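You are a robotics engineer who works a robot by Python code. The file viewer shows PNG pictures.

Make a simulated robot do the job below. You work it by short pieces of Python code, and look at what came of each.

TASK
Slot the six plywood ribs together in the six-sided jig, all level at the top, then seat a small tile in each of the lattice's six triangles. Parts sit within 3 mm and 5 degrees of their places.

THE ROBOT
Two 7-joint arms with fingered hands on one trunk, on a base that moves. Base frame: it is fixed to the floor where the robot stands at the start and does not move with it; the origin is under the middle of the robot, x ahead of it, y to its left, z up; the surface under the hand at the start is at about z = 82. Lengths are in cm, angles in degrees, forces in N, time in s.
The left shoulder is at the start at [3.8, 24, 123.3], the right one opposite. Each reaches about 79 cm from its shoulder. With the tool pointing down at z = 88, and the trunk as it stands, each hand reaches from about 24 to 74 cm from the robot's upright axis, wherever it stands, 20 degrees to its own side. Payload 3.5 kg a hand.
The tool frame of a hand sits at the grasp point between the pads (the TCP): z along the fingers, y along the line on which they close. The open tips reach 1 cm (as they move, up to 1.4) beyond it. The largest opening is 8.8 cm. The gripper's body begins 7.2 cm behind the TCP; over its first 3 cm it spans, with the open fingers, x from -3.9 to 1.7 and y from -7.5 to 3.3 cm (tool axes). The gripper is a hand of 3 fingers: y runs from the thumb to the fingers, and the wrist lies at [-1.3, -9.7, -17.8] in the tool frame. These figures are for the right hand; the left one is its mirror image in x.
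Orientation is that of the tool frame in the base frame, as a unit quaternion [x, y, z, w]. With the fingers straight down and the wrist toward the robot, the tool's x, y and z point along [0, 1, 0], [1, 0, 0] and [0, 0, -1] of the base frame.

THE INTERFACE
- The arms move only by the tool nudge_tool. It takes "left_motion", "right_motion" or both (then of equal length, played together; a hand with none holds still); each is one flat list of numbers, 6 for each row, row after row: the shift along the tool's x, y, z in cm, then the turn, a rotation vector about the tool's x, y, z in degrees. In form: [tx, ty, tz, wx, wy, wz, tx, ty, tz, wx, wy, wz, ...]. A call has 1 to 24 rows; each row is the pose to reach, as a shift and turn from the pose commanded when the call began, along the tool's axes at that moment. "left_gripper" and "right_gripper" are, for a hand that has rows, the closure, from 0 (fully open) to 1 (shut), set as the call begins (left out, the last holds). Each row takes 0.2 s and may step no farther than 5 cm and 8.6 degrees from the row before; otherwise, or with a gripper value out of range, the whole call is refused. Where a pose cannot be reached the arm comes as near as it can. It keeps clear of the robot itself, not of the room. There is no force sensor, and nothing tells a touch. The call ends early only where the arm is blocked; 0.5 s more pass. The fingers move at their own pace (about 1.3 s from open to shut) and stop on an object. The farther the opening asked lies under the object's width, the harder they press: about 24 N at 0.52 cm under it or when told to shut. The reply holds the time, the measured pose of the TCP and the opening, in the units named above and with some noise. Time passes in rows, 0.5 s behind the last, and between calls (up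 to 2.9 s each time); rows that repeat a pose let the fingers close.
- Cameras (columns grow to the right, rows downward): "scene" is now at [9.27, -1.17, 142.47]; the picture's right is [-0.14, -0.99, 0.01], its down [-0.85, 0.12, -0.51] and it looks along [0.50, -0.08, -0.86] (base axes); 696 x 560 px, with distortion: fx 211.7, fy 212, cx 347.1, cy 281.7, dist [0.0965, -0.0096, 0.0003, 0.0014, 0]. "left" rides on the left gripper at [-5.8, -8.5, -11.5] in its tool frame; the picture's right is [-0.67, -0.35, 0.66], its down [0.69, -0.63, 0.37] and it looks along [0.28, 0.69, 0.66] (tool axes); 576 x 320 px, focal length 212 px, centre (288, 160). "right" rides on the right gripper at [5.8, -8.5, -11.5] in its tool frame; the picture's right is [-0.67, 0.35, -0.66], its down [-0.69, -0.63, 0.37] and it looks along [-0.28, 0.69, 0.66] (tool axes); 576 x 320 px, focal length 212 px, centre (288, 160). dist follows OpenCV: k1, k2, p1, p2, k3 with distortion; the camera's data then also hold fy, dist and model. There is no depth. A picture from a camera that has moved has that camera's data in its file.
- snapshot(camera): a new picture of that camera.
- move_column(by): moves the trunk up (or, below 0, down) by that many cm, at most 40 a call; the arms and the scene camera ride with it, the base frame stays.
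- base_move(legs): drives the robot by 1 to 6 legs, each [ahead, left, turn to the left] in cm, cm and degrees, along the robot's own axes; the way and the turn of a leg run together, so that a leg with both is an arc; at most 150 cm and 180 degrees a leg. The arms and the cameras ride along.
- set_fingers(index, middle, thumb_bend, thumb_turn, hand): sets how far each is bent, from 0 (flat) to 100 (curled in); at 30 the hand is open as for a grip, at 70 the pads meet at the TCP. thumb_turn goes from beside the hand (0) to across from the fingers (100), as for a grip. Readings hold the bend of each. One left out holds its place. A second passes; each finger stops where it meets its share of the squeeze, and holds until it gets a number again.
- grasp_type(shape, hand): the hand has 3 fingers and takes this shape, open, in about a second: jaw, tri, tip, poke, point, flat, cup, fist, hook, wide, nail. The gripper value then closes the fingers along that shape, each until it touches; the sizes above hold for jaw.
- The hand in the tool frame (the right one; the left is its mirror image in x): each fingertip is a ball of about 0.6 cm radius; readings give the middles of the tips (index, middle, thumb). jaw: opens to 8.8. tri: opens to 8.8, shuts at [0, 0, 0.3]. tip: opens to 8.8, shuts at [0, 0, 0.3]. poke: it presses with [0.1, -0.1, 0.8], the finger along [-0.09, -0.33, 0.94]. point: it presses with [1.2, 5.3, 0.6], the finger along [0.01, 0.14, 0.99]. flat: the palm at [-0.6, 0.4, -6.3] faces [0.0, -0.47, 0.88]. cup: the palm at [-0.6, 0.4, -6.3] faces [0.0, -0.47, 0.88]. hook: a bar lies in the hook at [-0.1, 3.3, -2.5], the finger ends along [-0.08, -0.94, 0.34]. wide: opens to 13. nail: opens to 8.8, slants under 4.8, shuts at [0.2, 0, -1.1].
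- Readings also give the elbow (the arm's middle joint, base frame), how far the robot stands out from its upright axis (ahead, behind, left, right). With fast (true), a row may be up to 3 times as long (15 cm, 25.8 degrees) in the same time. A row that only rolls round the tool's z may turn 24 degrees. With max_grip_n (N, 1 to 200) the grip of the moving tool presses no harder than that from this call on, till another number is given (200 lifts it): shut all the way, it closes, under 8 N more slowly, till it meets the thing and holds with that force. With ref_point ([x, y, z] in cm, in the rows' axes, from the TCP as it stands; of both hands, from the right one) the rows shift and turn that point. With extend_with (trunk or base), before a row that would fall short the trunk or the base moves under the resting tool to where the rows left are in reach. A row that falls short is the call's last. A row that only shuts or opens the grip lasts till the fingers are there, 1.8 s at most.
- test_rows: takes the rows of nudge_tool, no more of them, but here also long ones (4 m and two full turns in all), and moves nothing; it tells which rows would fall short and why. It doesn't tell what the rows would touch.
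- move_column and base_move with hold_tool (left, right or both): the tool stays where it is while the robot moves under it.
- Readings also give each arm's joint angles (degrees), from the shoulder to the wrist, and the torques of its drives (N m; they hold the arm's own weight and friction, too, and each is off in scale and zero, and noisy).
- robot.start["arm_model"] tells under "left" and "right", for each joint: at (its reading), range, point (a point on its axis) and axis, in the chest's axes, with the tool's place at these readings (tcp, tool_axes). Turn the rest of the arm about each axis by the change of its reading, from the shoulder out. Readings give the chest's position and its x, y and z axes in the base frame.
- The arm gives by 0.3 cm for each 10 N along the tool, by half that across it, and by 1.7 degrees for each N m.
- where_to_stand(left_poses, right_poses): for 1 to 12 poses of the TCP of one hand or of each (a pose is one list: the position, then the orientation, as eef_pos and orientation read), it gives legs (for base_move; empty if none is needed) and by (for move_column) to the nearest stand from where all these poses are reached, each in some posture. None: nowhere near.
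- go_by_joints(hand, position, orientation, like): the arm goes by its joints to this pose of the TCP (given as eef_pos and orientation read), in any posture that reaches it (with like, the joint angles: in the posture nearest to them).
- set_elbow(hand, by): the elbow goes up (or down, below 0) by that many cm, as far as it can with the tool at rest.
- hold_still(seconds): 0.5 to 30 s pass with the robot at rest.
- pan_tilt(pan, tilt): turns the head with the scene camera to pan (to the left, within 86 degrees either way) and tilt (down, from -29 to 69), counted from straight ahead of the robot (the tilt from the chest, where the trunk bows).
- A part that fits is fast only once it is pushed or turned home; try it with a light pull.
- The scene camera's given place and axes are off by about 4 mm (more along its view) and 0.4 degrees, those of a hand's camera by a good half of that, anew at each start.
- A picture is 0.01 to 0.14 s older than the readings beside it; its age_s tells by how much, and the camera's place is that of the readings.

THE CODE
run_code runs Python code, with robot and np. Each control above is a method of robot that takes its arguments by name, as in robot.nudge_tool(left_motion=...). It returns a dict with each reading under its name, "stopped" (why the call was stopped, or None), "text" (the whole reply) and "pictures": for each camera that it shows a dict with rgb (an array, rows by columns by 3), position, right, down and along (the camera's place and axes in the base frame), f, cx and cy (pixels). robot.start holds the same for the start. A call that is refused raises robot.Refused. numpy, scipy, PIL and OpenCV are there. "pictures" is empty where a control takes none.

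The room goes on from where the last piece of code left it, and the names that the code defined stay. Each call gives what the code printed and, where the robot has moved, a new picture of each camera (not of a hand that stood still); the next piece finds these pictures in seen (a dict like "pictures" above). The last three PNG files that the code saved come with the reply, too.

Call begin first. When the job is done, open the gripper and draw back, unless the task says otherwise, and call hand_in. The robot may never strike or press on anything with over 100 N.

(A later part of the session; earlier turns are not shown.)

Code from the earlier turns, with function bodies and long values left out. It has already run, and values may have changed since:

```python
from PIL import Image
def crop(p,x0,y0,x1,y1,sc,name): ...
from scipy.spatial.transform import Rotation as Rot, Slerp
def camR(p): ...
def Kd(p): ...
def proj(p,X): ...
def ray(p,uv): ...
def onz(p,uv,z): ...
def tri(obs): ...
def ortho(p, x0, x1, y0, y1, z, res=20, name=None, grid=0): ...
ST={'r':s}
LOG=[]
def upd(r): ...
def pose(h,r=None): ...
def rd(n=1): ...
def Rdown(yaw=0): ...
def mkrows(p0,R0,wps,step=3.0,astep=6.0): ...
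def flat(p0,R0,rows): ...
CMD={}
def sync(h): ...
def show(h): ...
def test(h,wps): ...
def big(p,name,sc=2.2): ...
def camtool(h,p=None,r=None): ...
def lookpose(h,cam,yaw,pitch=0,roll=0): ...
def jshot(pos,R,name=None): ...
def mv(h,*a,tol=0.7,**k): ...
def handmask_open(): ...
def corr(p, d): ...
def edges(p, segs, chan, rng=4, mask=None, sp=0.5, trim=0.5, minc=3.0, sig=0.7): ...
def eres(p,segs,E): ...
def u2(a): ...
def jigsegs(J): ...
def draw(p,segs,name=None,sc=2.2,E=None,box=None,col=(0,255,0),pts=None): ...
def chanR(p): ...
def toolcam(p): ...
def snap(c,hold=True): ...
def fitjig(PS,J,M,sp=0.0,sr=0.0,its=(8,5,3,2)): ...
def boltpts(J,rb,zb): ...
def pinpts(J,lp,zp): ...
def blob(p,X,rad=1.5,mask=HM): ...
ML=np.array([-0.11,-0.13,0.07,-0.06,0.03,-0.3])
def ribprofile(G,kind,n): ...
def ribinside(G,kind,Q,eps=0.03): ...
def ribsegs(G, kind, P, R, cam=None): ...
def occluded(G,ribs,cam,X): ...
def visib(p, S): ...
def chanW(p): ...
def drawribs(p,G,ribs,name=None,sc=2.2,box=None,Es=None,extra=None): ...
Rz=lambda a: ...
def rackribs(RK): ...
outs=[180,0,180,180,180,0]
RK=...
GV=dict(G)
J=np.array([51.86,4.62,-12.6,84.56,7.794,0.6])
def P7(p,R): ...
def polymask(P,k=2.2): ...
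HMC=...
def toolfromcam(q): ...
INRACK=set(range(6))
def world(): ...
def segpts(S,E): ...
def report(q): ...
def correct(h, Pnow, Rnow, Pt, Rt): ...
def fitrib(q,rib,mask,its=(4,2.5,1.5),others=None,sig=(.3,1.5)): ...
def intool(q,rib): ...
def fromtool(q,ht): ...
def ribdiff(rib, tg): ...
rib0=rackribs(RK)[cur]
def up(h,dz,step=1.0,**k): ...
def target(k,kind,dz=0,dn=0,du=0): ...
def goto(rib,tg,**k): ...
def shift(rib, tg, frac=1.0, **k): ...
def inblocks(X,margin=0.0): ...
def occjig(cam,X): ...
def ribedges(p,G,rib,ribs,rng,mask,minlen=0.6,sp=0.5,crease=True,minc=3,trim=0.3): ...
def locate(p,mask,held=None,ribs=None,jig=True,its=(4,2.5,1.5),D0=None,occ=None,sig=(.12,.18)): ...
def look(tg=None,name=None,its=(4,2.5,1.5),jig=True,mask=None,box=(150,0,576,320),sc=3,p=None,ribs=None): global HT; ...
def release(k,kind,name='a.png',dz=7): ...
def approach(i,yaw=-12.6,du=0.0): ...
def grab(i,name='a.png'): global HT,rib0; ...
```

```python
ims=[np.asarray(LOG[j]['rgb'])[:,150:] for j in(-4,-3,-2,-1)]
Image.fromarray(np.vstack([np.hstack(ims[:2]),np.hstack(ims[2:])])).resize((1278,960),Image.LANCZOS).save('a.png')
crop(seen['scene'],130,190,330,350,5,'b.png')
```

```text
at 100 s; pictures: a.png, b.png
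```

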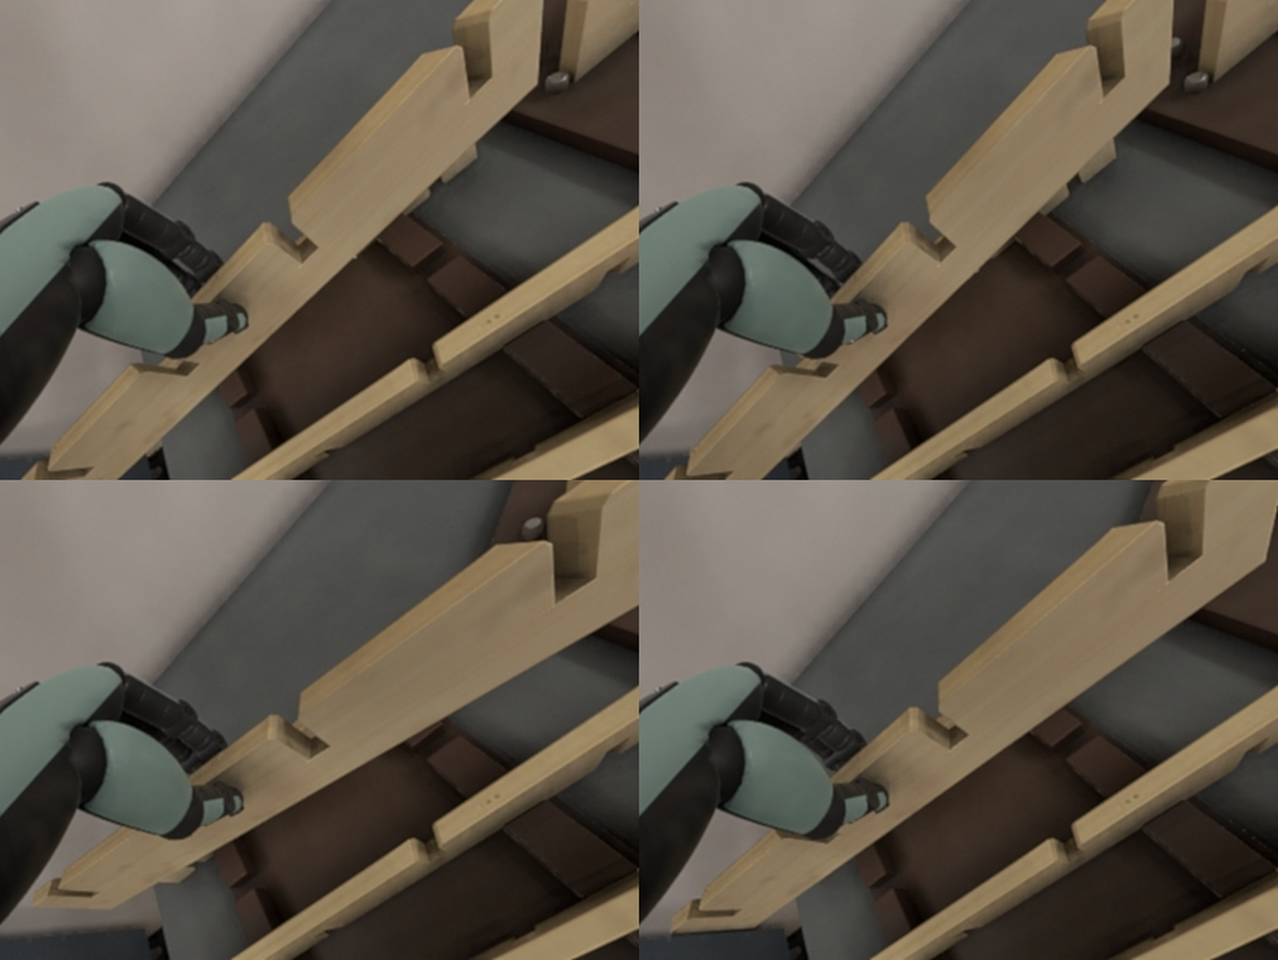

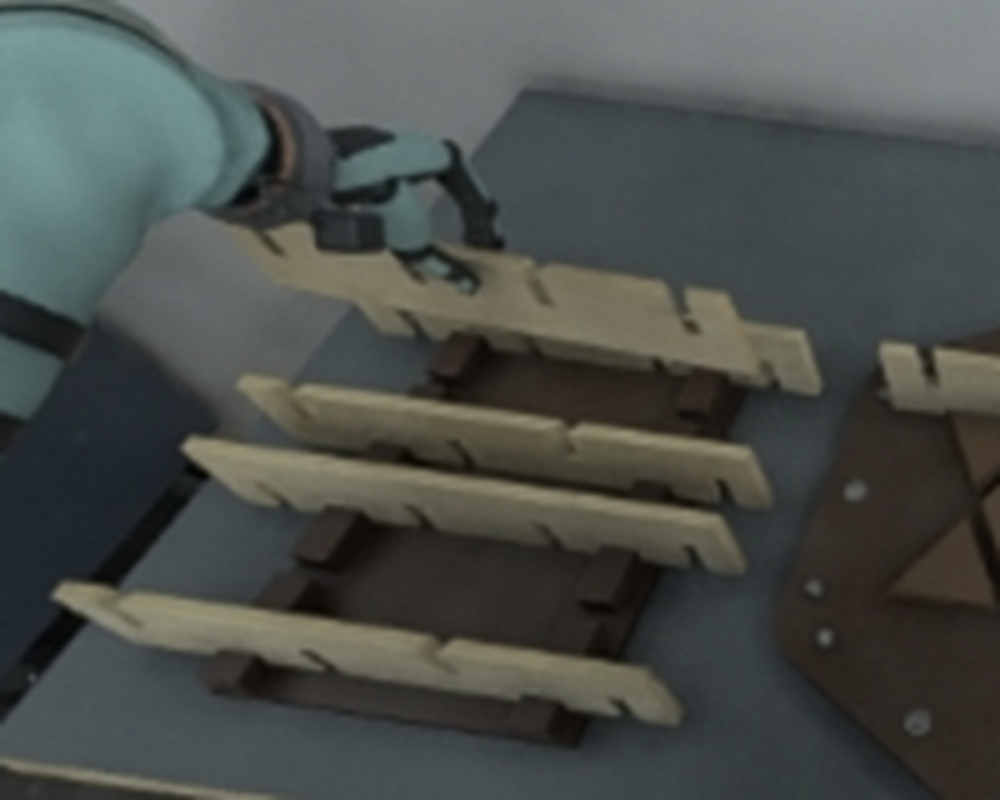

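```python
def nomHT(flip):
    R=Rdown(0).inv()*Rz(180 if flip else 0); return np.array([0,0.03,-1.22]),R
def searchHT(p,kind,flip,mask=HMC,ys=range(-15,16,3),ps=(-4,0,4)):
    q0=corr(p,ML); P,R=nomHT(flip); best=None
    for y in ys:
        for pt in ps:
            rb_=fromtool(q0,(kind,P,R*Rot.from_rotvec(np.radians([pt,0,y]))))
            try: rib,inf=fitrib(q0,rb_,mask,its=(7,3))
            except Exception as e: continue
            r=eres(q0,ribsegs(GV,*rib),inf['E']); sc=(abs(r)<0.5).sum()
            if best is None or sc>best[0]: best=(sc,rib)
    return intool(q0,best[1])
def htshow(ht,flip):
    P,R=nomHT(flip); return ht[1],(R.inv()*ht[2]).as_rotvec(degrees=True)
mv('left',hold=2,max_grip_n=12)
PP=[]
for i in range(4):
    PP.append(snap('left')); print(ST['r']['t'],ST['r']['left_width'],ST['r']['left_fingertips'],ST['r']['left_bend'])
for p in(PP[0],PP[-1]):
    HT=searchHT(p,'up',True); q,rib=look(rib0,'a.png',p=p); print(htshow(HT,True))
```

```text
left [63.86 41.95 96.94] w 0.27 err [-0.   -0.08  0.17] rot [0.13 0.07 0.04] q [ 16.  56.   4.  95.  77. -85.  31.]
101.5 0.43 [[-0.61, 0.8, 0.32], [0.88, 0.55, 0.3], [-0.23, -0.86, 0.31]] [69.0, 70.0, 69.0, 100.0]
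102.0 0.42 [[-0.61, 0.8, 0.32], [0.88, 0.55, 0.3], [-0.23, -0.86, 0.31]] [69.0, 70.0, 69.0, 100.0]
102.5 0.52 [[-0.61, 0.8, 0.32], [0.89, 0.66, 0.29], [-0.17, -0.93, 0.25]] [69.0, 69.0, 68.0, 100.0]
103.0 0.52 [[-0.61, 0.8, 0.32], [0.89, 0.66, 0.29], [-0.17, -0.93, 0.25]] [69.0, 69.0, 68.0, 100.0]
n 193 res 0.30 D [ 0.01 -0.04  0.05 -0.1   0.03  0.15] | tool [63.89 41.91 96.87] vs read [ 0.03 -0.04 -0.07] [0.06 0.21 0.06] vs cmd [ 0.02 -0.12  0.1 ] [0.19 0.28 0.1 ]
in hand [-0.16 -0.01 -1.13] change [-0.01  0.   -0.01] [ 0.02 -0.06 -0.02] res 0.12 n 178
rib-target [-0.09  0.16  9.22] [ 4.77 -0.63 10.67]
(array([-0.16, -0.01, -1.13]), array([ 4.64, -0.25, 10.58]))
n 178 res 0.29 D [ 0.01 -0.02  0.11 -0.08  0.1   0.11] | tool [63.9  41.92 96.8 ] vs read [ 0.04 -0.03 -0.14] [-0.01  0.26  0.05] vs cmd [ 0.04 -0.11  0.04] [0.12 0.33 0.09]
in hand [-0.07  0.02 -1.17] change [-0.  0. -0.] [-0.   -0.02 -0.01] res 0.13 n 191
rib-target [-0.14  0.05  9.18] [ 6.04 -2.41  7.12]
(array([-0.07,  0.02, -1.17]), array([ 5.82, -2.01,  7.03]))
at 103 s; pictures: scene, a.png
```

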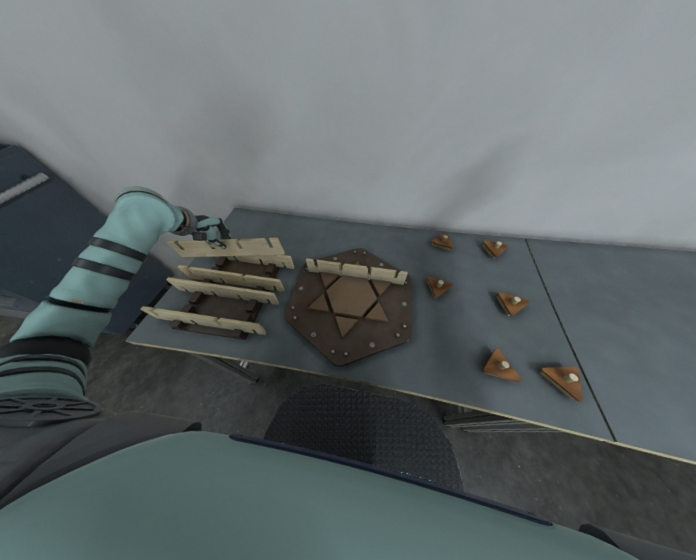

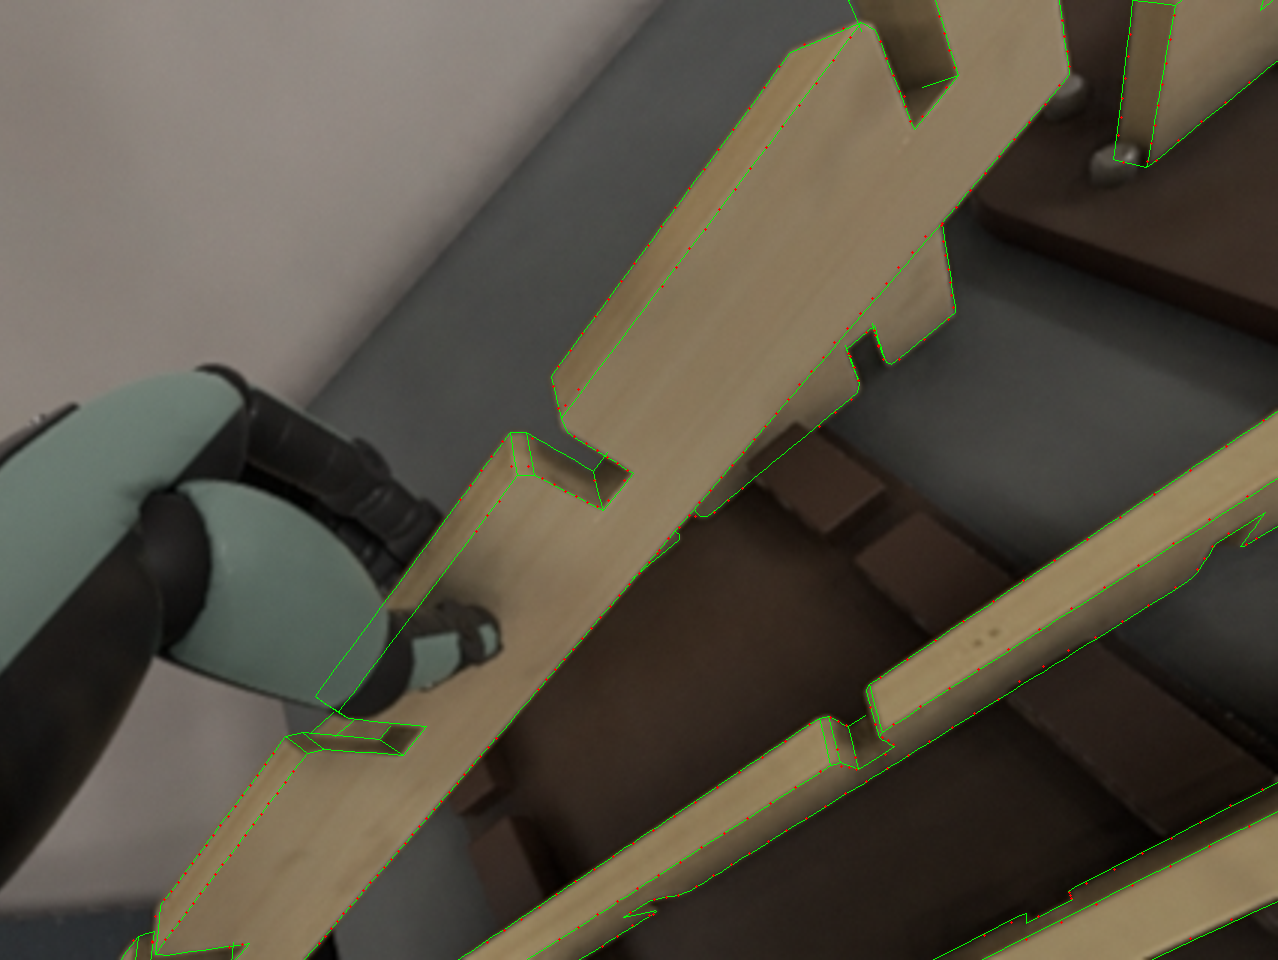

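```python
up('left',2,step=0.5)
PP=[]
for i in range(5):
    PP.append(snap('left')); print(ST['r']['t'],ST['r']['left_width'],ST['r']['left_fingertips'],ST['r']['left_bend'])
for p in PP:
    q0=corr(p,ML); rib,inf=fitrib(q0,fromtool(q0,HT),HMC,its=(12,8,4,2)); HT=intool(q0,rib); print(htshow(HT,True),inf['res'],len(inf['E']))
```

```text
left [63.88 41.95 98.9 ] w 0.51 err [ 0.02 -0.08  0.13] rot [0.13 0.07 0.04] q [ 17.  58.   4.  96.  80. -87.  33.]
104.7 0.51 [[-0.61, 0.8, 0.32], [0.89, 0.66, 0.29], [-0.11, -0.96, 0.37]] [70.0, 69.0, 68.0, 100.0]
105.2 0.51 [[-0.61, 0.8, 0.32], [0.89, 0.66, 0.29], [-0.11, -0.96, 0.37]] [70.0, 69.0, 68.0, 100.0]
105.7 0.51 [[-0.61, 0.8, 0.32], [0.89, 0.66, 0.29], [-0.11, -0.96, 0.37]] [70.0, 69.0, 68.0, 100.0]
106.2 0.51 [[-0.61, 0.8, 0.32], [0.89, 0.66, 0.29], [-0.11, -0.96, 0.37]] [70.0, 69.0, 68.0, 100.0]
106.8 0.45 [[-0.54, 0.73, 0.32], [0.89, 0.66, 0.29], [-0.11, -0.96, 0.37]] [69.0, 69.0, 68.0, 100.0]
(array([ 0.02,  0.33, -0.8 ]), array([ 6.94, -3.64,  3.14])) 0.2606791944998903 179
(array([-0.02,  0.01, -1.16]), array([ 5.99, -2.24,  3.83])) 0.14298434828907527 208
(array([-0.02,  0.01, -1.16]), array([ 6.  , -2.23,  3.83])) 0.15740603460501895 209
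(array([-0.02,  0.01, -1.16]), array([ 5.99, -2.22,  3.83])) 0.15124392466844852 209
(array([-0.03,  0.02, -1.14]), array([ 4.18, -2.85,  3.17])) 0.14950574713618964 210
at 107 s; pictures: scene, left
```

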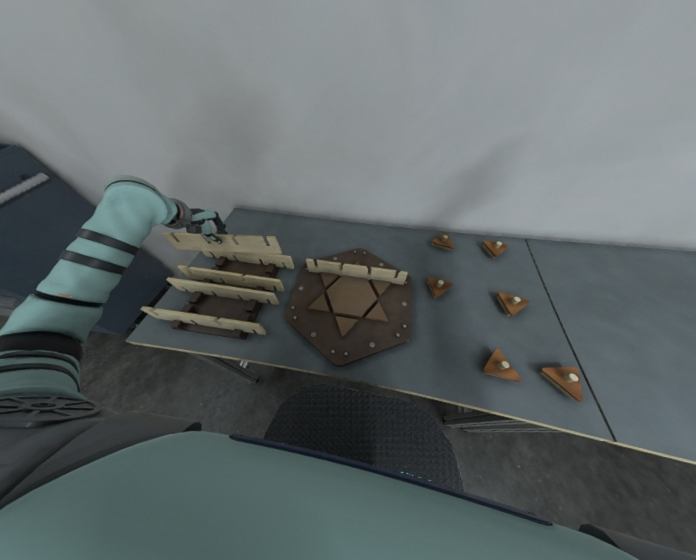

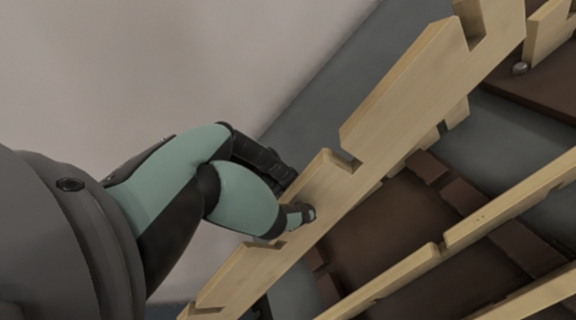

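```python
def look(tg=None,name=None,its=(6,4,2.5,1.5),jig=True,mask=None,box=(150,0,576,320),sc=3,p=None,ribs=None):
    global HT
    mask=HMC if mask is None else mask
    p=p or snap('left'); q0=corr(p,ML); HT0=HT
    rib,inf=fitrib(q0,fromtool(q0,HT),mask,its=its)
    if inf['res']>0.2 or len(inf['E'])<120:
        rib,inf=fitrib(q0,rib,mask,its=(12,8,4,2,1.5))
    if inf['res']>0.22 or len(inf['E'])<100:
        print('search'); rib,inf=fitrib(q0,fromtool(q0,searchHT(p,HT[0],FLIP,mask)),mask,its=(3,2,1.5))
    HT=intool(q0,rib)
    q=locate(p,mask,held=rib,jig=jig,ribs=ribs); rib=fromtool(q,HT); report(q)
    print('in hand',*htshow(HT,FLIP),'w',p['read']['left_width'],'res %.2f n %d'%(inf['res'],len(inf['E'])))
    if tg: print('   rib-target',*ribdiff(rib,tg))
    if name: drawribs(q,GV,world()+[rib],name,sc,box,[inf['E'],q['E']],extra=jigsegs(J) if jig else None)
    return q,rib
FLIP=True
q,rib=look(None)
tg=target(3,'up')
w1=correct('left',rib[1],rib[2],*target(3,'up',10)[1:]); w2=correct('left',rib[1],rib[2],*target(3,'up',5)[1:])
mv('left',wps=[w1,w2],step=2.0)
q,rib=look(tg,'a.png')
```

```text
n 192 res 0.24 D [ 0.1   0.09  0.02 -0.14  0.09  0.1 ] | tool [63.93 41.92 98.8 ] vs read [ 0.04 -0.04 -0.07] [0.04 0.2  0.02] vs cmd [ 0.07 -0.11  0.03] [0.17 0.28 0.07]
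in hand [-0.01  0.01 -1.14] [ 4.55 -2.94  2.34] w 0.44 res 0.14 n 213
left [44.29  6.31 93.45] w 0.48 err [ 0.03 -0.21  0.09] rot [ 0.05 -0.27 -0.03] q [  33.   26.  -52.  128.   52. -134.  110.]
n 220 res 0.23 D [ 0.11  0.02  0.13 -0.15 -0.1   0.14] | tool [44.37  6.23 93.34] vs read [ 0.07 -0.09 -0.12] [ 0.09  0.06 -0.  ] vs cmd [ 0.11 -0.29 -0.02] [ 0.3  -0.24  0.04]
in hand [ 0.02 -0.   -1.17] [ 4.9  -2.51  1.94] w 0.48 res 0.10 n 223
   rib-target [-0.06  0.14  4.98] [ 0.12  0.86 -0.49]
at 113 s; pictures: scene, left, a.png
```

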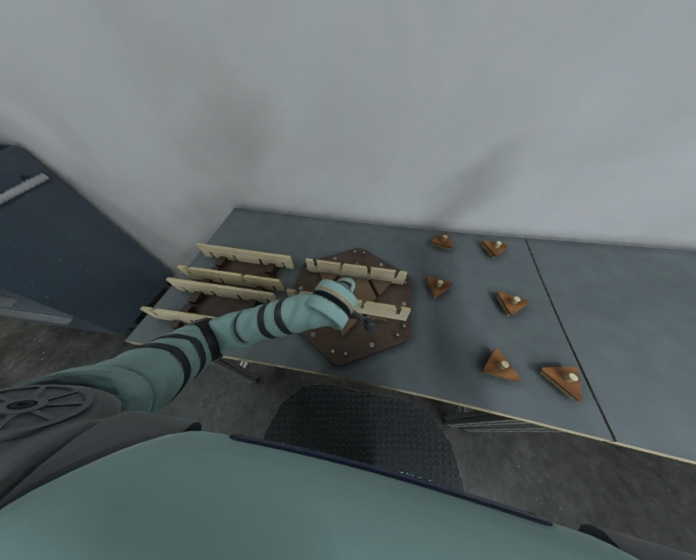

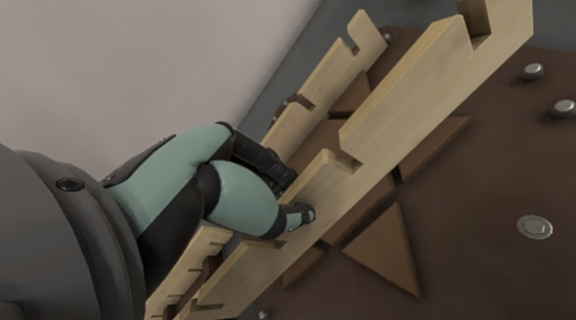

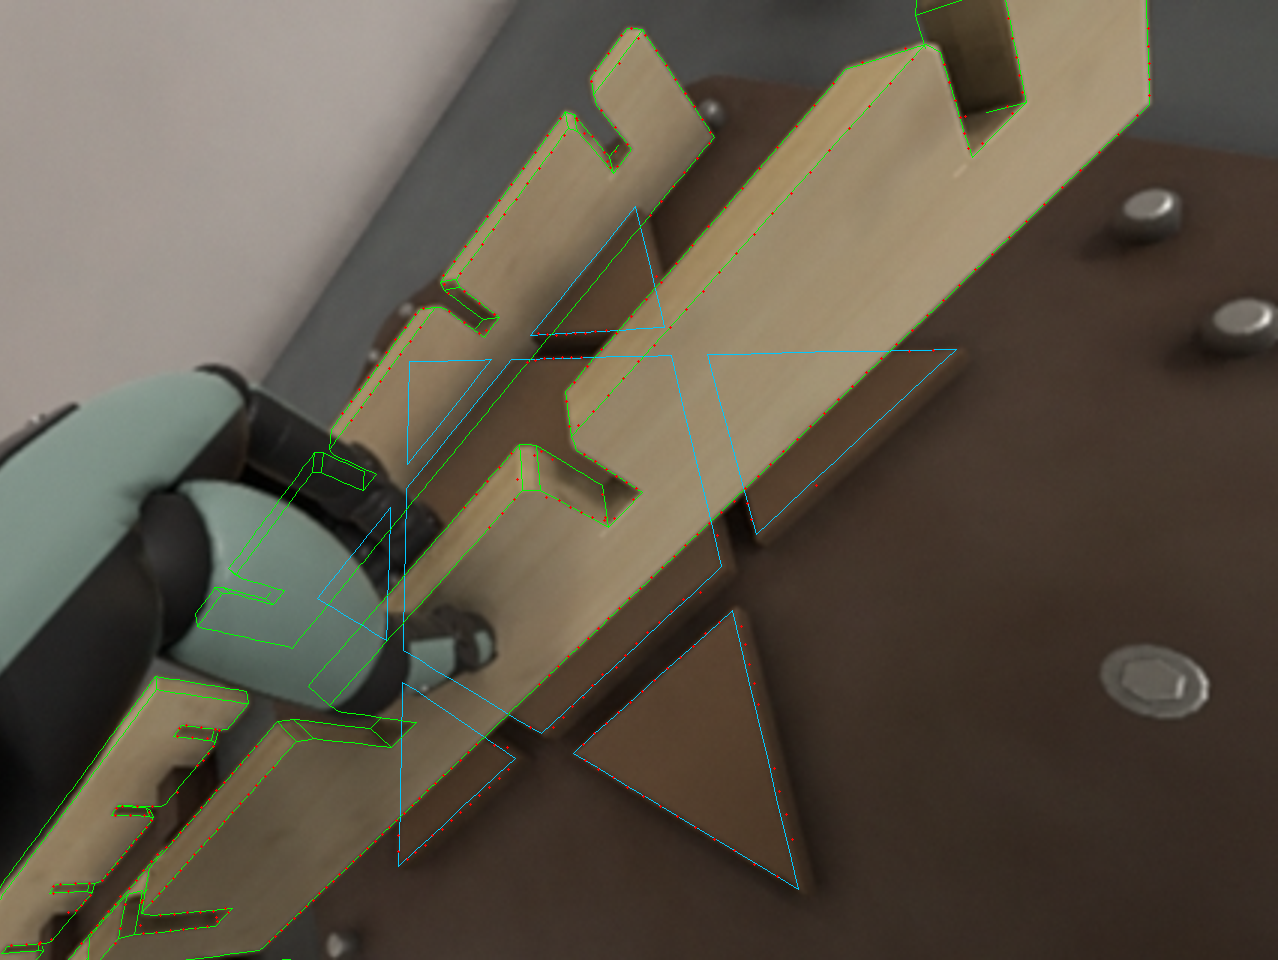

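```python
def errs(rib,tg,zl=-6.0,us=(-13.5,0,13.5)):
    L=np.array([[0,u,zl] for u in us]); return tg[2].inv().apply(rib[1]+rib[2].apply(L)-tg[1])-L
def align(k,kind,dz,rib,n=4,tol=0.07,zl=-6,**kw):
    tg=target(k,kind)
    for i in range(n):
        goto(rib,target(k,kind,dz),step=0.6,quiet=True,**kw)
        q,rib=look(tg); e=errs(rib,tg,zl); print('   low errs n',e[:,0],'u',e[1,1].round(2),'z',e[:,2])
        if abs(e[:,:2]).max()<tol and np.ptp(e[:,2])<0.3: return q,rib,True
    return q,rib,False
q,rib,ok=align(3,'up',2.2,rib,n=1)
q,rib,ok=align(3,'up',1.45,rib,n=4,tol=0.09)
if ok:
    up('left',-0.8,0.2); q,rib=look(tg,'a.png'); print(errs(rib,tg))
```

```text
n 187 res 0.21 D [ 0.12 -0.1   0.03 -0.13 -0.03  0.23] | tool [44.28  6.41 90.59] vs read [ 0.23 -0.11  0.02] [0.21 0.01 0.06] vs cmd [ 0.07 -0.27  0.02] [0.33 0.08 0.08]
in hand [ 0.01 -0.   -1.16] [ 4.91 -2.46  2.4 ] w 0.48 res 0.10 n 221
   rib-target [ 0.04 -0.01  2.23] [ 0.06 -0.24  0.51]
   low errs n [ 0.19  0.07 -0.05] u 0.0 z [2.21 2.23 2.24]
n 176 res 0.22 D [ 0.07 -0.11  0.09 -0.17  0.    0.11] | tool [44.39  6.4  89.79] vs read [ 0.16 -0.11 -0.07] [ 0.16  0.15 -0.01] vs cmd [ 0.14 -0.26 -0.01] [ 0.38 -0.02  0.09]
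in hand [ 0.02 -0.01 -1.16] [ 4.85 -2.43  2.43] w 0.48 res 0.10 n 223
   rib-target [-0.06 -0.02  1.43] [-0.13  0.12  0.04]
   low errs n [-0.07 -0.08 -0.08] u -0.04 z [1.46 1.43 1.4 ]
left [44.27  6.39 89.06] w 0.48 err [ 0.02 -0.27  0.06] rot [ 0.23 -0.16  0.03] q [  33.   29.  -58.  124.   44. -122.  108.]
n 152 res 0.24 D [ 0.1  -0.21  0.09 -0.21 -0.08  0.36] | tool [44.37  6.38 88.95] vs read [ 0.11 -0.03 -0.15] [ 0.18  0.1  -0.02] vs cmd [ 0.12 -0.28 -0.05] [ 0.41 -0.07  0.07]
in hand [ 0.02 -0.01 -1.16] [ 4.89 -2.32  2.4 ] w 0.48 res 0.09 n 213
   rib-target [-0.04 -0.01  0.59] [-0.13  0.27 -0.02]
[[-0.07 -0.02  0.62]
 [-0.07 -0.02  0.59]
 [-0.06 -0.02  0.56]]
at 118 s; pictures: scene, left, a.png
```

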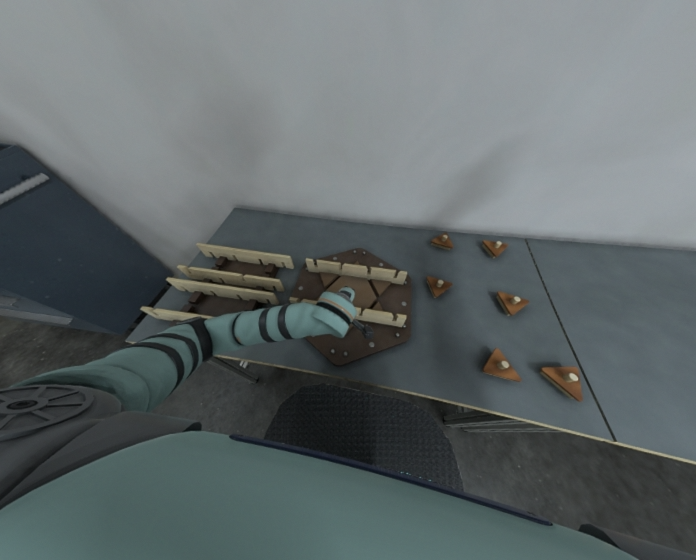

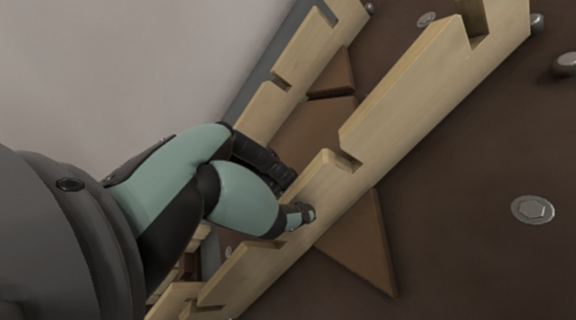

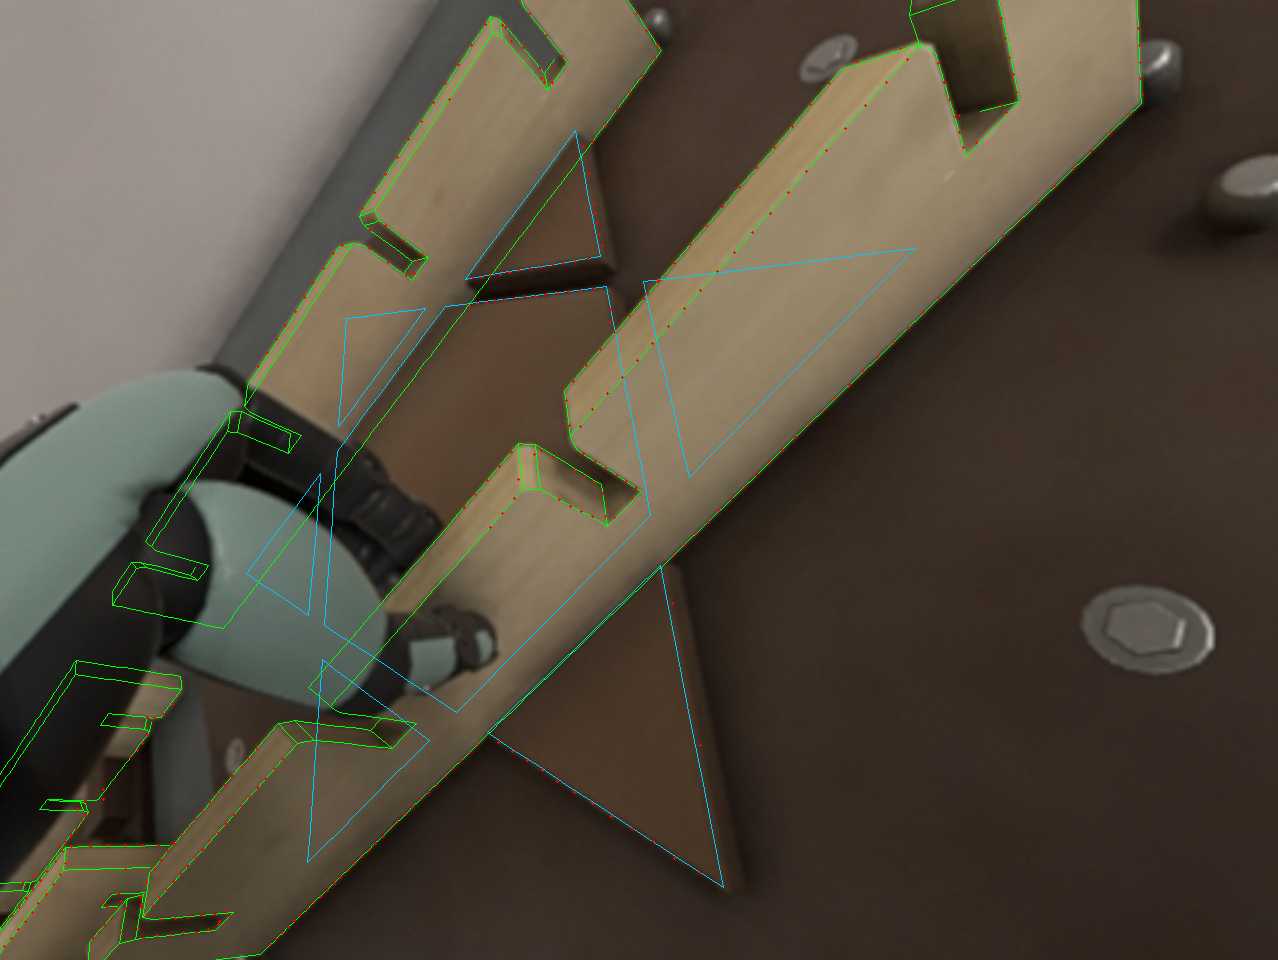

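```python
P,R=CMD['left']; mv('left',P+0.04*u2(167.4)+[0,0,-0.5],R,step=0.15); q,rib=look(tg); print(ST['r']['left_joint torques'])
up('left',-0.25,0.1); q,rib=look(tg); print(ST['r']['left_joint torques'],ST['r']['left_fingertips'])
e=errs(rib,tg); print(e)
if abs(e[:,2]).max()<0.12: q,rib=release(3,'up')
```

```text
left [44.22  6.54 88.33] w 0.48 err [ 0.01 -0.13 -0.17] rot [ 0.23 -0.17  0.1 ] q [  32.   30.  -59.  123.   43. -121.  108.]
n 138 res 0.24 D [ 0.16 -0.06  0.11 -0.24  0.02  0.24] | tool [44.29  6.42 88.39] vs read [ 0.07 -0.12  0.05] [0.19 0.15 0.01] vs cmd [ 0.08 -0.24 -0.11] [ 0.42 -0.02  0.11]
in hand [ 0.02 -0.02 -1.16] [ 4.81 -1.78  2.44] w 0.48 res 0.09 n 215
   rib-target [ 0.06 -0.03  0.03] [-0.19  0.77  0.04]
[9.59, -0.72, 2.94, 4.33, -0.54, -0.16, 0.13]
left [44.24  6.52 88.29] w 0.52 err [ 0.03 -0.15  0.04] rot [ 0.23 -0.16  0.03] q [  32.   30.  -59.  123.   43. -120.  108.]
n 130 res 0.23 D [ 0.12 -0.19  0.17 -0.13  0.    0.24] | tool [44.35  6.41 88.31] vs read [ 0.09 -0.11  0.03] [0.11 0.04 0.05] vs cmd [ 0.14 -0.26  0.06] [ 0.33 -0.12  0.08]
in hand [ 0.04 -0.   -1.22] [ 4.8  -2.45  2.41] w 0.52 res 0.09 n 214
   rib-target [-0.02 -0.04  0.01] [-0.16  0.21  0.01]
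[8.29, -1.13, 2.18, 3.35, 0.02, -0.03, 0.13] [[-0.54, 0.73, 0.32], [0.88, 0.73, 0.28], [-0.05, -0.89, 0.31]]
[[-0.03 -0.06  0.05]
 [-0.04 -0.06  0.01]
 [-0.04 -0.06 -0.03]]
left [44.33  6.48 95.41] w 2.44 err [ 0.12 -0.19  0.04] rot [ 0.23 -0.16  0.03] q [  32.   23.  -48.  130.   58. -142.  110.]
n 279 res 0.17 D [ 0.12 -0.2  -0.01 -0.07  0.1   0.14] | tool [44.34  6.39 95.32] vs read [ 0.03 -0.09 -0.07] [ 0.06 -0.01 -0.01] vs cmd [ 0.13 -0.28 -0.05] [ 0.29 -0.17  0.02]
placed vs target [ 0.06 -0.06  0.06] [-0.15  0.12 -0.02] res 0.10
at 127 s; pictures: scene, left, a.png
```

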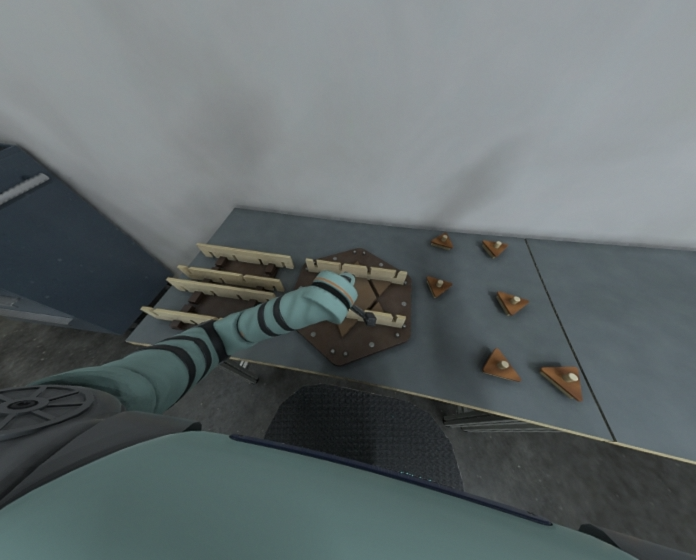

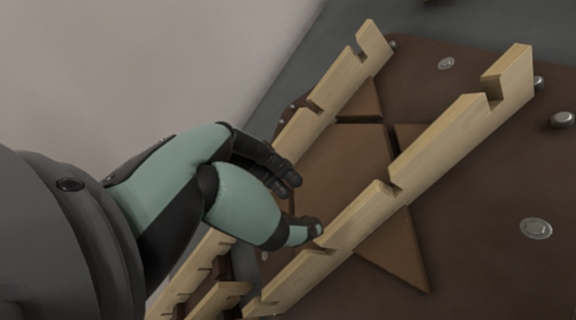

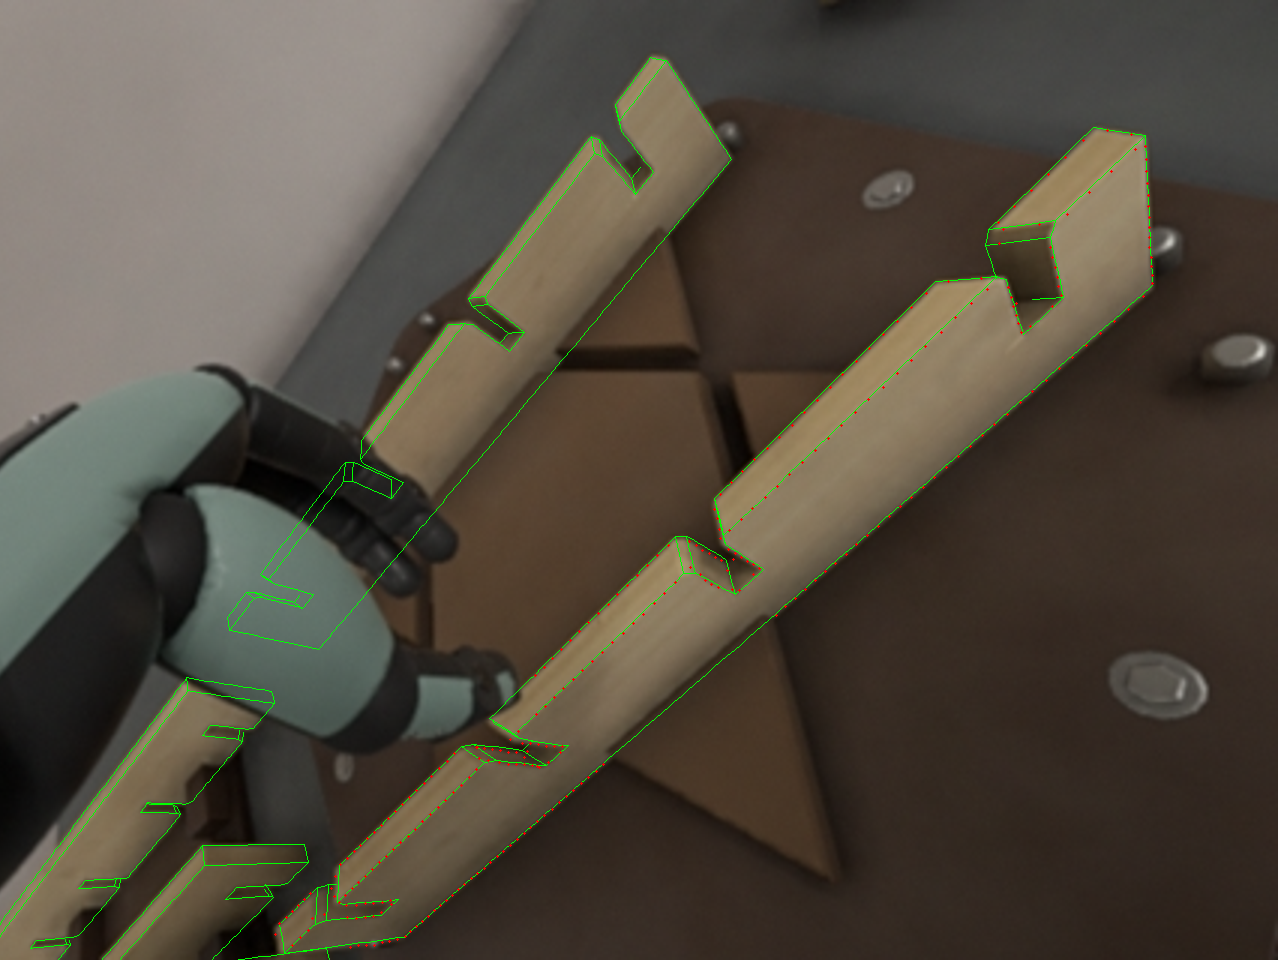

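```python
for i,k,rot in [(3,4,60),(0,1,-120),(0,4,60),(3,1,-120)]:
    a=np.r_[RK[i,:2],87.3]; b=np.r_[J[:2],88.0]+J[4]*u2(J[2]+60*k); Z=np.array([0,0,11.]); R0=Rdown(-12.6);R1=Rdown(-12.6+rot)
    print(i,k,rot); test('left',[(a+Z,R0),(a,R0),(a+Z,R0),(np.array([54,15,99.]),R0),(b+Z,R1),(b,R1)])
```

```text
3 4 60
left hand would fall short: row 5, 6 (row 5: the arm would meet the robot's body; short by 1.8 cm and 6.0 degrees; the last pose is in reach with the trunk moved by -5.0 cm; with extend_with the robot looks for a place from which the rows are in reach)
left fingertips at the last pose, as now bent (base frame): [[48.2, -0.2, 87.7], [47.2, 0.8, 87.7], [45.2, -2.7, 87.7]]
0 1 -120
left hand would fall short: row 1, 2 (row 1: joint 4 at its end (1 is at the shoulder); short by 27.0 cm and 4.0 degrees; another posture of the arm reaches the last pose; with extend_with the robot looks for a place from which the rows are in reach)
left fingertips at the last pose, as now bent (base frame): [[55.4, 9.2, 87.7], [56.5, 8.2, 87.7], [58.4, 11.7, 87.7]]
0 4 60
left hand would fall short: row 1, 2, 5, 6 (row 1: joint 4 at its end (1 is at the shoulder); short by 27.0 cm and 4.0 degrees; the last pose is in reach with the trunk moved by -5.0 cm; with extend_with the robot looks for a place from which the rows are in reach)
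left fingertips at the last pose, as now bent (base frame): [[48.2, -0.2, 87.7], [47.2, 0.8, 87.7], [45.2, -2.7, 87.7]]
3 1 -120
every row is in reach
left fingertips at the last pose, as now bent (base frame): [[55.4, 9.2, 87.7], [56.5, 8.2, 87.7], [58.4, 11.7, 87.7]]
at 127 s; pictures: scene
```

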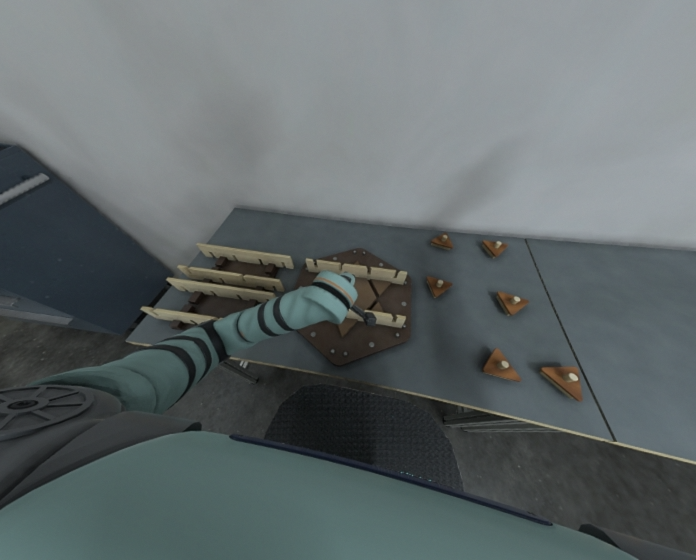

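```python
def grab(i,name='a.png',N=12):
    global HT,rib0,FLIP
    FLIP=outs[i]==180
    mv('left',grip=0.82,hold=2,quiet=True,max_grip_n=N); mv('left',grip=1.0,hold=4)
    for j in range(2):
        upd(robot.hold_still(seconds=1.0)); print(ST['r']['left_width'],ST['r']['left_fingertips'])
    INRACK.discard(i); rib0=rackribs(RK)[i]
    p=snap('left'); q=locate(p,HMC,held=rib0); rib,inf=fitrib(q,rib0,HMC); HT=intool(q,rib); print('gripped',inf['x'],HT[1])
    up('left',2,step=0.4,quiet=True); up('left',8.5,step=1.2)
    q,rib=look(rib0,None,its=(8,5,2.5,1.5))
    upd(robot.hold_still(seconds=1.0))
    return look(rib0,name)
q=approach(3)
q,rib=grab(3)
```

```text
left [58.92 42.86 92.05] w 2.44 err [ 0.01 -0.17  0.05] rot [ 0.07 -0.09 -0.15] q [  2.  62.   0. 102.  73. -69.  32.]
n 339 res 0.18 D [ 0.01  0.11 -0.13 -0.09 -0.02  0.06] | tool [58.94 42.91 92.08] vs read [-0.03  0.05  0.06] [-0.02  0.1  -0.01] vs cmd [ 0.03 -0.12  0.08] [ 0.21 -0.01 -0.17]
left [58.82 43.06 90.31] w 2.44 err [-0.05 -0.09  0.09] rot [-0.01  0.26 -0.07] q [  2.  60.  -1. 101.  71. -67.  30.]
n 327 res 0.17 D [-0.05  0.01 -0.15 -0.07  0.08  0.1 ] | tool [58.85 43.   90.33] vs read [ 0.01 -0.06  0.01] [ 0.03 -0.05  0.1 ] vs cmd [-0.03 -0.15  0.11] [0.09 0.12 0.03]
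left [58.91 42.92 87.5 ] w 2.44 err [-0.02 -0.26  0.01] rot [-0.05  0.3   0.13] q [  2.  57.  -2.  98.  68. -63.  28.]
n 278 res 0.20 D [ 0.01  0.09 -0.08 -0.05  0.02  0.17] | tool [58.93 42.99 87.6 ] vs read [0.   0.08 0.11] [ 0.03 -0.03  0.1 ] vs cmd [-0.   -0.19  0.11] [-0.02  0.26  0.23]
left [58.92 42.92 87.48] w 0.44 err [-0.01 -0.26 -0.01] rot [-0.05  0.3   0.13] q [  2.  57.  -2.  98.  68. -63.  28.]
0.44 [[-0.47, 0.89, 0.28], [0.91, 0.97, 0.34], [-0.01, -0.77, 0.24]]
0.44 [[-0.47, 0.89, 0.28], [0.91, 0.97, 0.34], [-0.01, -0.77, 0.24]]
gripped [-0.05 -0.02  0.03  0.13 -0.57  0.48] [ 0.03  0.03 -1.23]
left [58.78 43.03 98.08] w 0.35 err [-0.15 -0.15  0.09] rot [-0.05  0.3   0.13] q [  3.  69.   4. 106.  82. -74.  37.]
n 142 res 0.12 D [-0.06  0.05 -0.09 -0.02  0.07  0.08] | tool [58.9  43.03 98.16] vs read [ 0.12 -0.01  0.08] [ 0.03 -0.03  0.11] vs cmd [-0.03 -0.15  0.17] [-0.02  0.27  0.24]
in hand [-0.03  0.06 -1.16] [-0.7  -1.07  1.03] w 0.35 res 0.14 n 222
   rib-target [-0.06  0.03 10.53] [-0.55 -1.19  1.27]
n 143 res 0.12 D [-0.06  0.05 -0.1  -0.03  0.07  0.09] | tool [58.91 43.03 98.15] vs read [ 0.12 -0.01  0.08] [ 0.04 -0.03  0.11] vs cmd [-0.03 -0.15  0.17] [-0.01  0.27  0.24]
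in hand [-0.03  0.06 -1.16] [-0.7  -1.08  1.03] w 0.35 res 0.13 n 221
   rib-target [-0.06  0.02 10.52] [-0.56 -1.21  1.27]
at 145 s; pictures: scene, left, a.png
```

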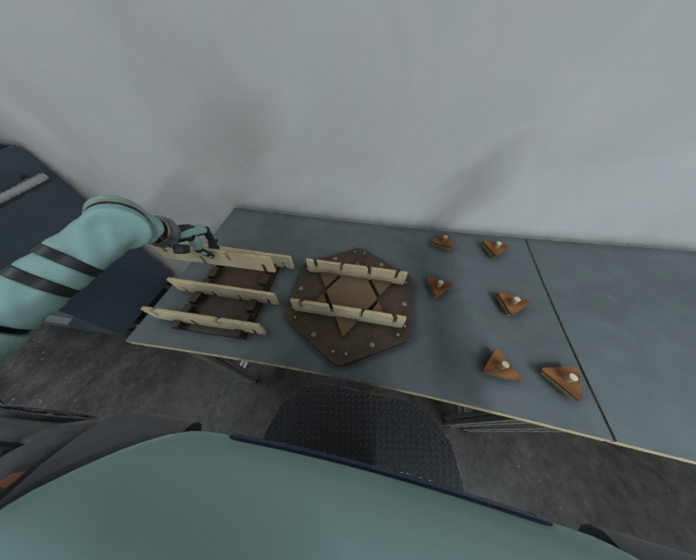

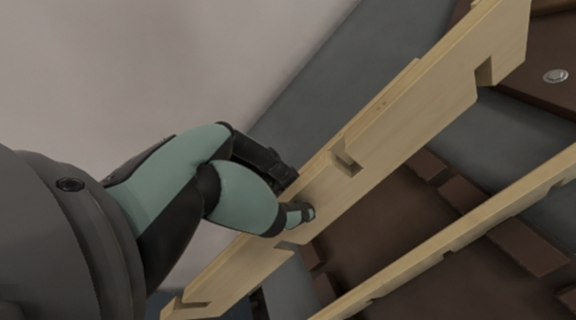

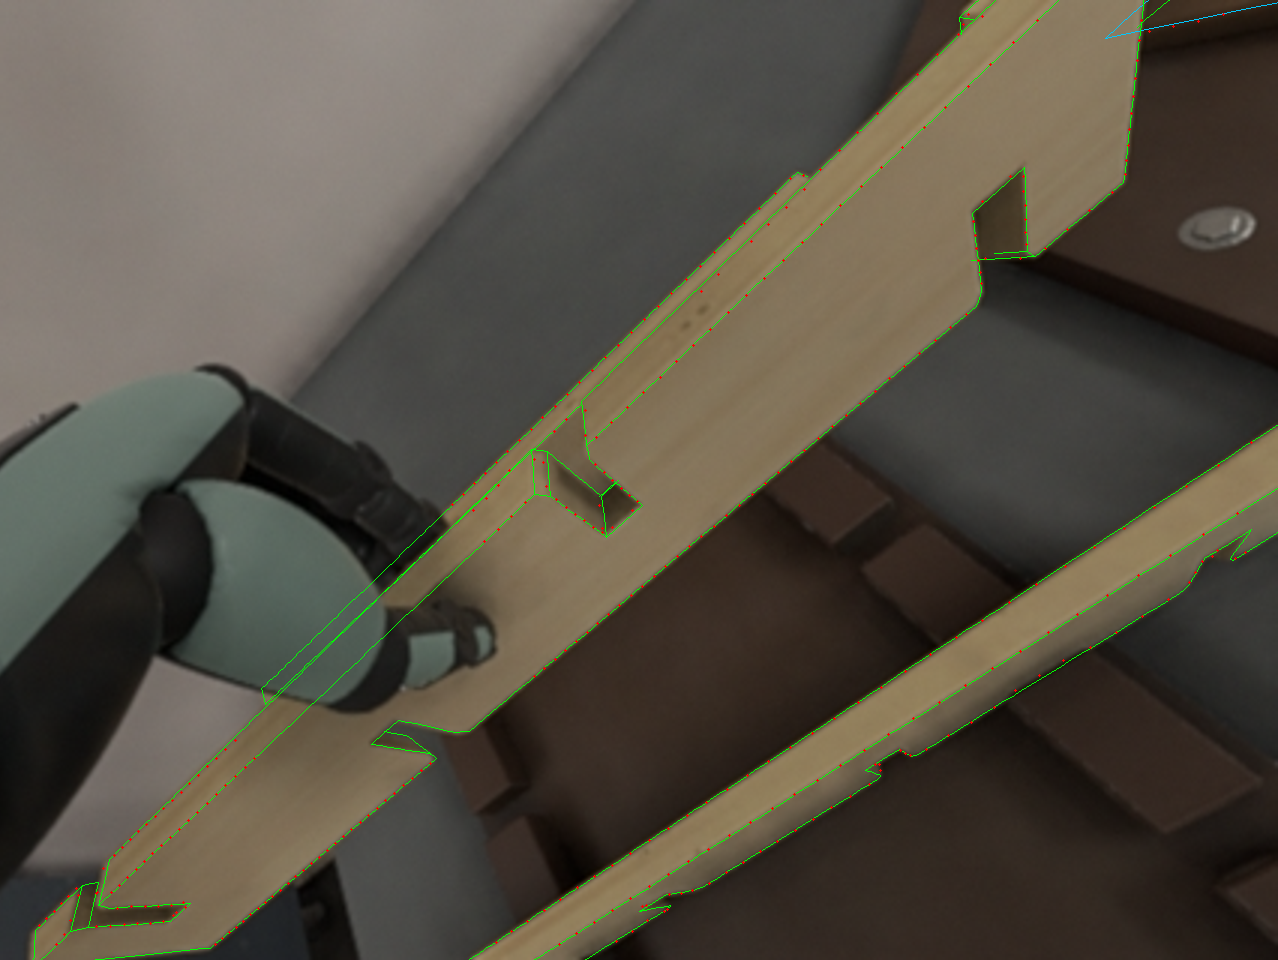

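```python
tg=target(1,'mix')
w1=correct('left',rib[1],rib[2],*target(1,'mix',10)[1:]); w2=correct('left',rib[1],rib[2],*target(1,'mix',8.5)[1:])
wm=(np.array([54,15,98.5]),CMD['left'][1]); wr=(np.array([55,12,98.5]),Rdown(-72))
test('left',[wm,wr,w1,w2])
mv('left',wps=[wm],step=2.0); mv('left',wps=[wr,w1],step=1.5,astep=4)
q,rib=look(tg,'a.png')
```

```text
every row is in reach
left fingertips at the last pose, as now bent (base frame): [[56.2, 9.9, 96.4], [57.3, 8.8, 96.4], [57.7, 10.8, 96.4]]
left [54.1  14.85 98.59] w 0.41 err [ 0.1  -0.15  0.09] rot [ 0.06 -0.2  -0.03] q [  36.   45.  -33.  124.   67. -115.   93.]
left [57.18 10.05 98.32] w 0.35 err [-0.1  -0.22  0.13] rot [0.21 0.24 0.08] q [  60.   35.  -38.   68.  139. -121.  -41.]
n 277 res 0.22 D [ 0.11  0.16  0.1  -0.01 -0.07  0.08] | tool [57.24 10.17 98.06] vs read [ 0.07  0.09 -0.25] [0.04 0.01 0.15] vs cmd [-0.04 -0.1  -0.13] [0.31 0.1  0.22]
in hand [ 0.06  0.01 -1.23] [ 1.5  -0.44  0.35] w 0.47 res 0.16 n 232
   rib-target [-0.05 -0.28  9.77] [ 2.41  0.72 -0.72]
at 156 s; pictures: scene, left, a.png
```

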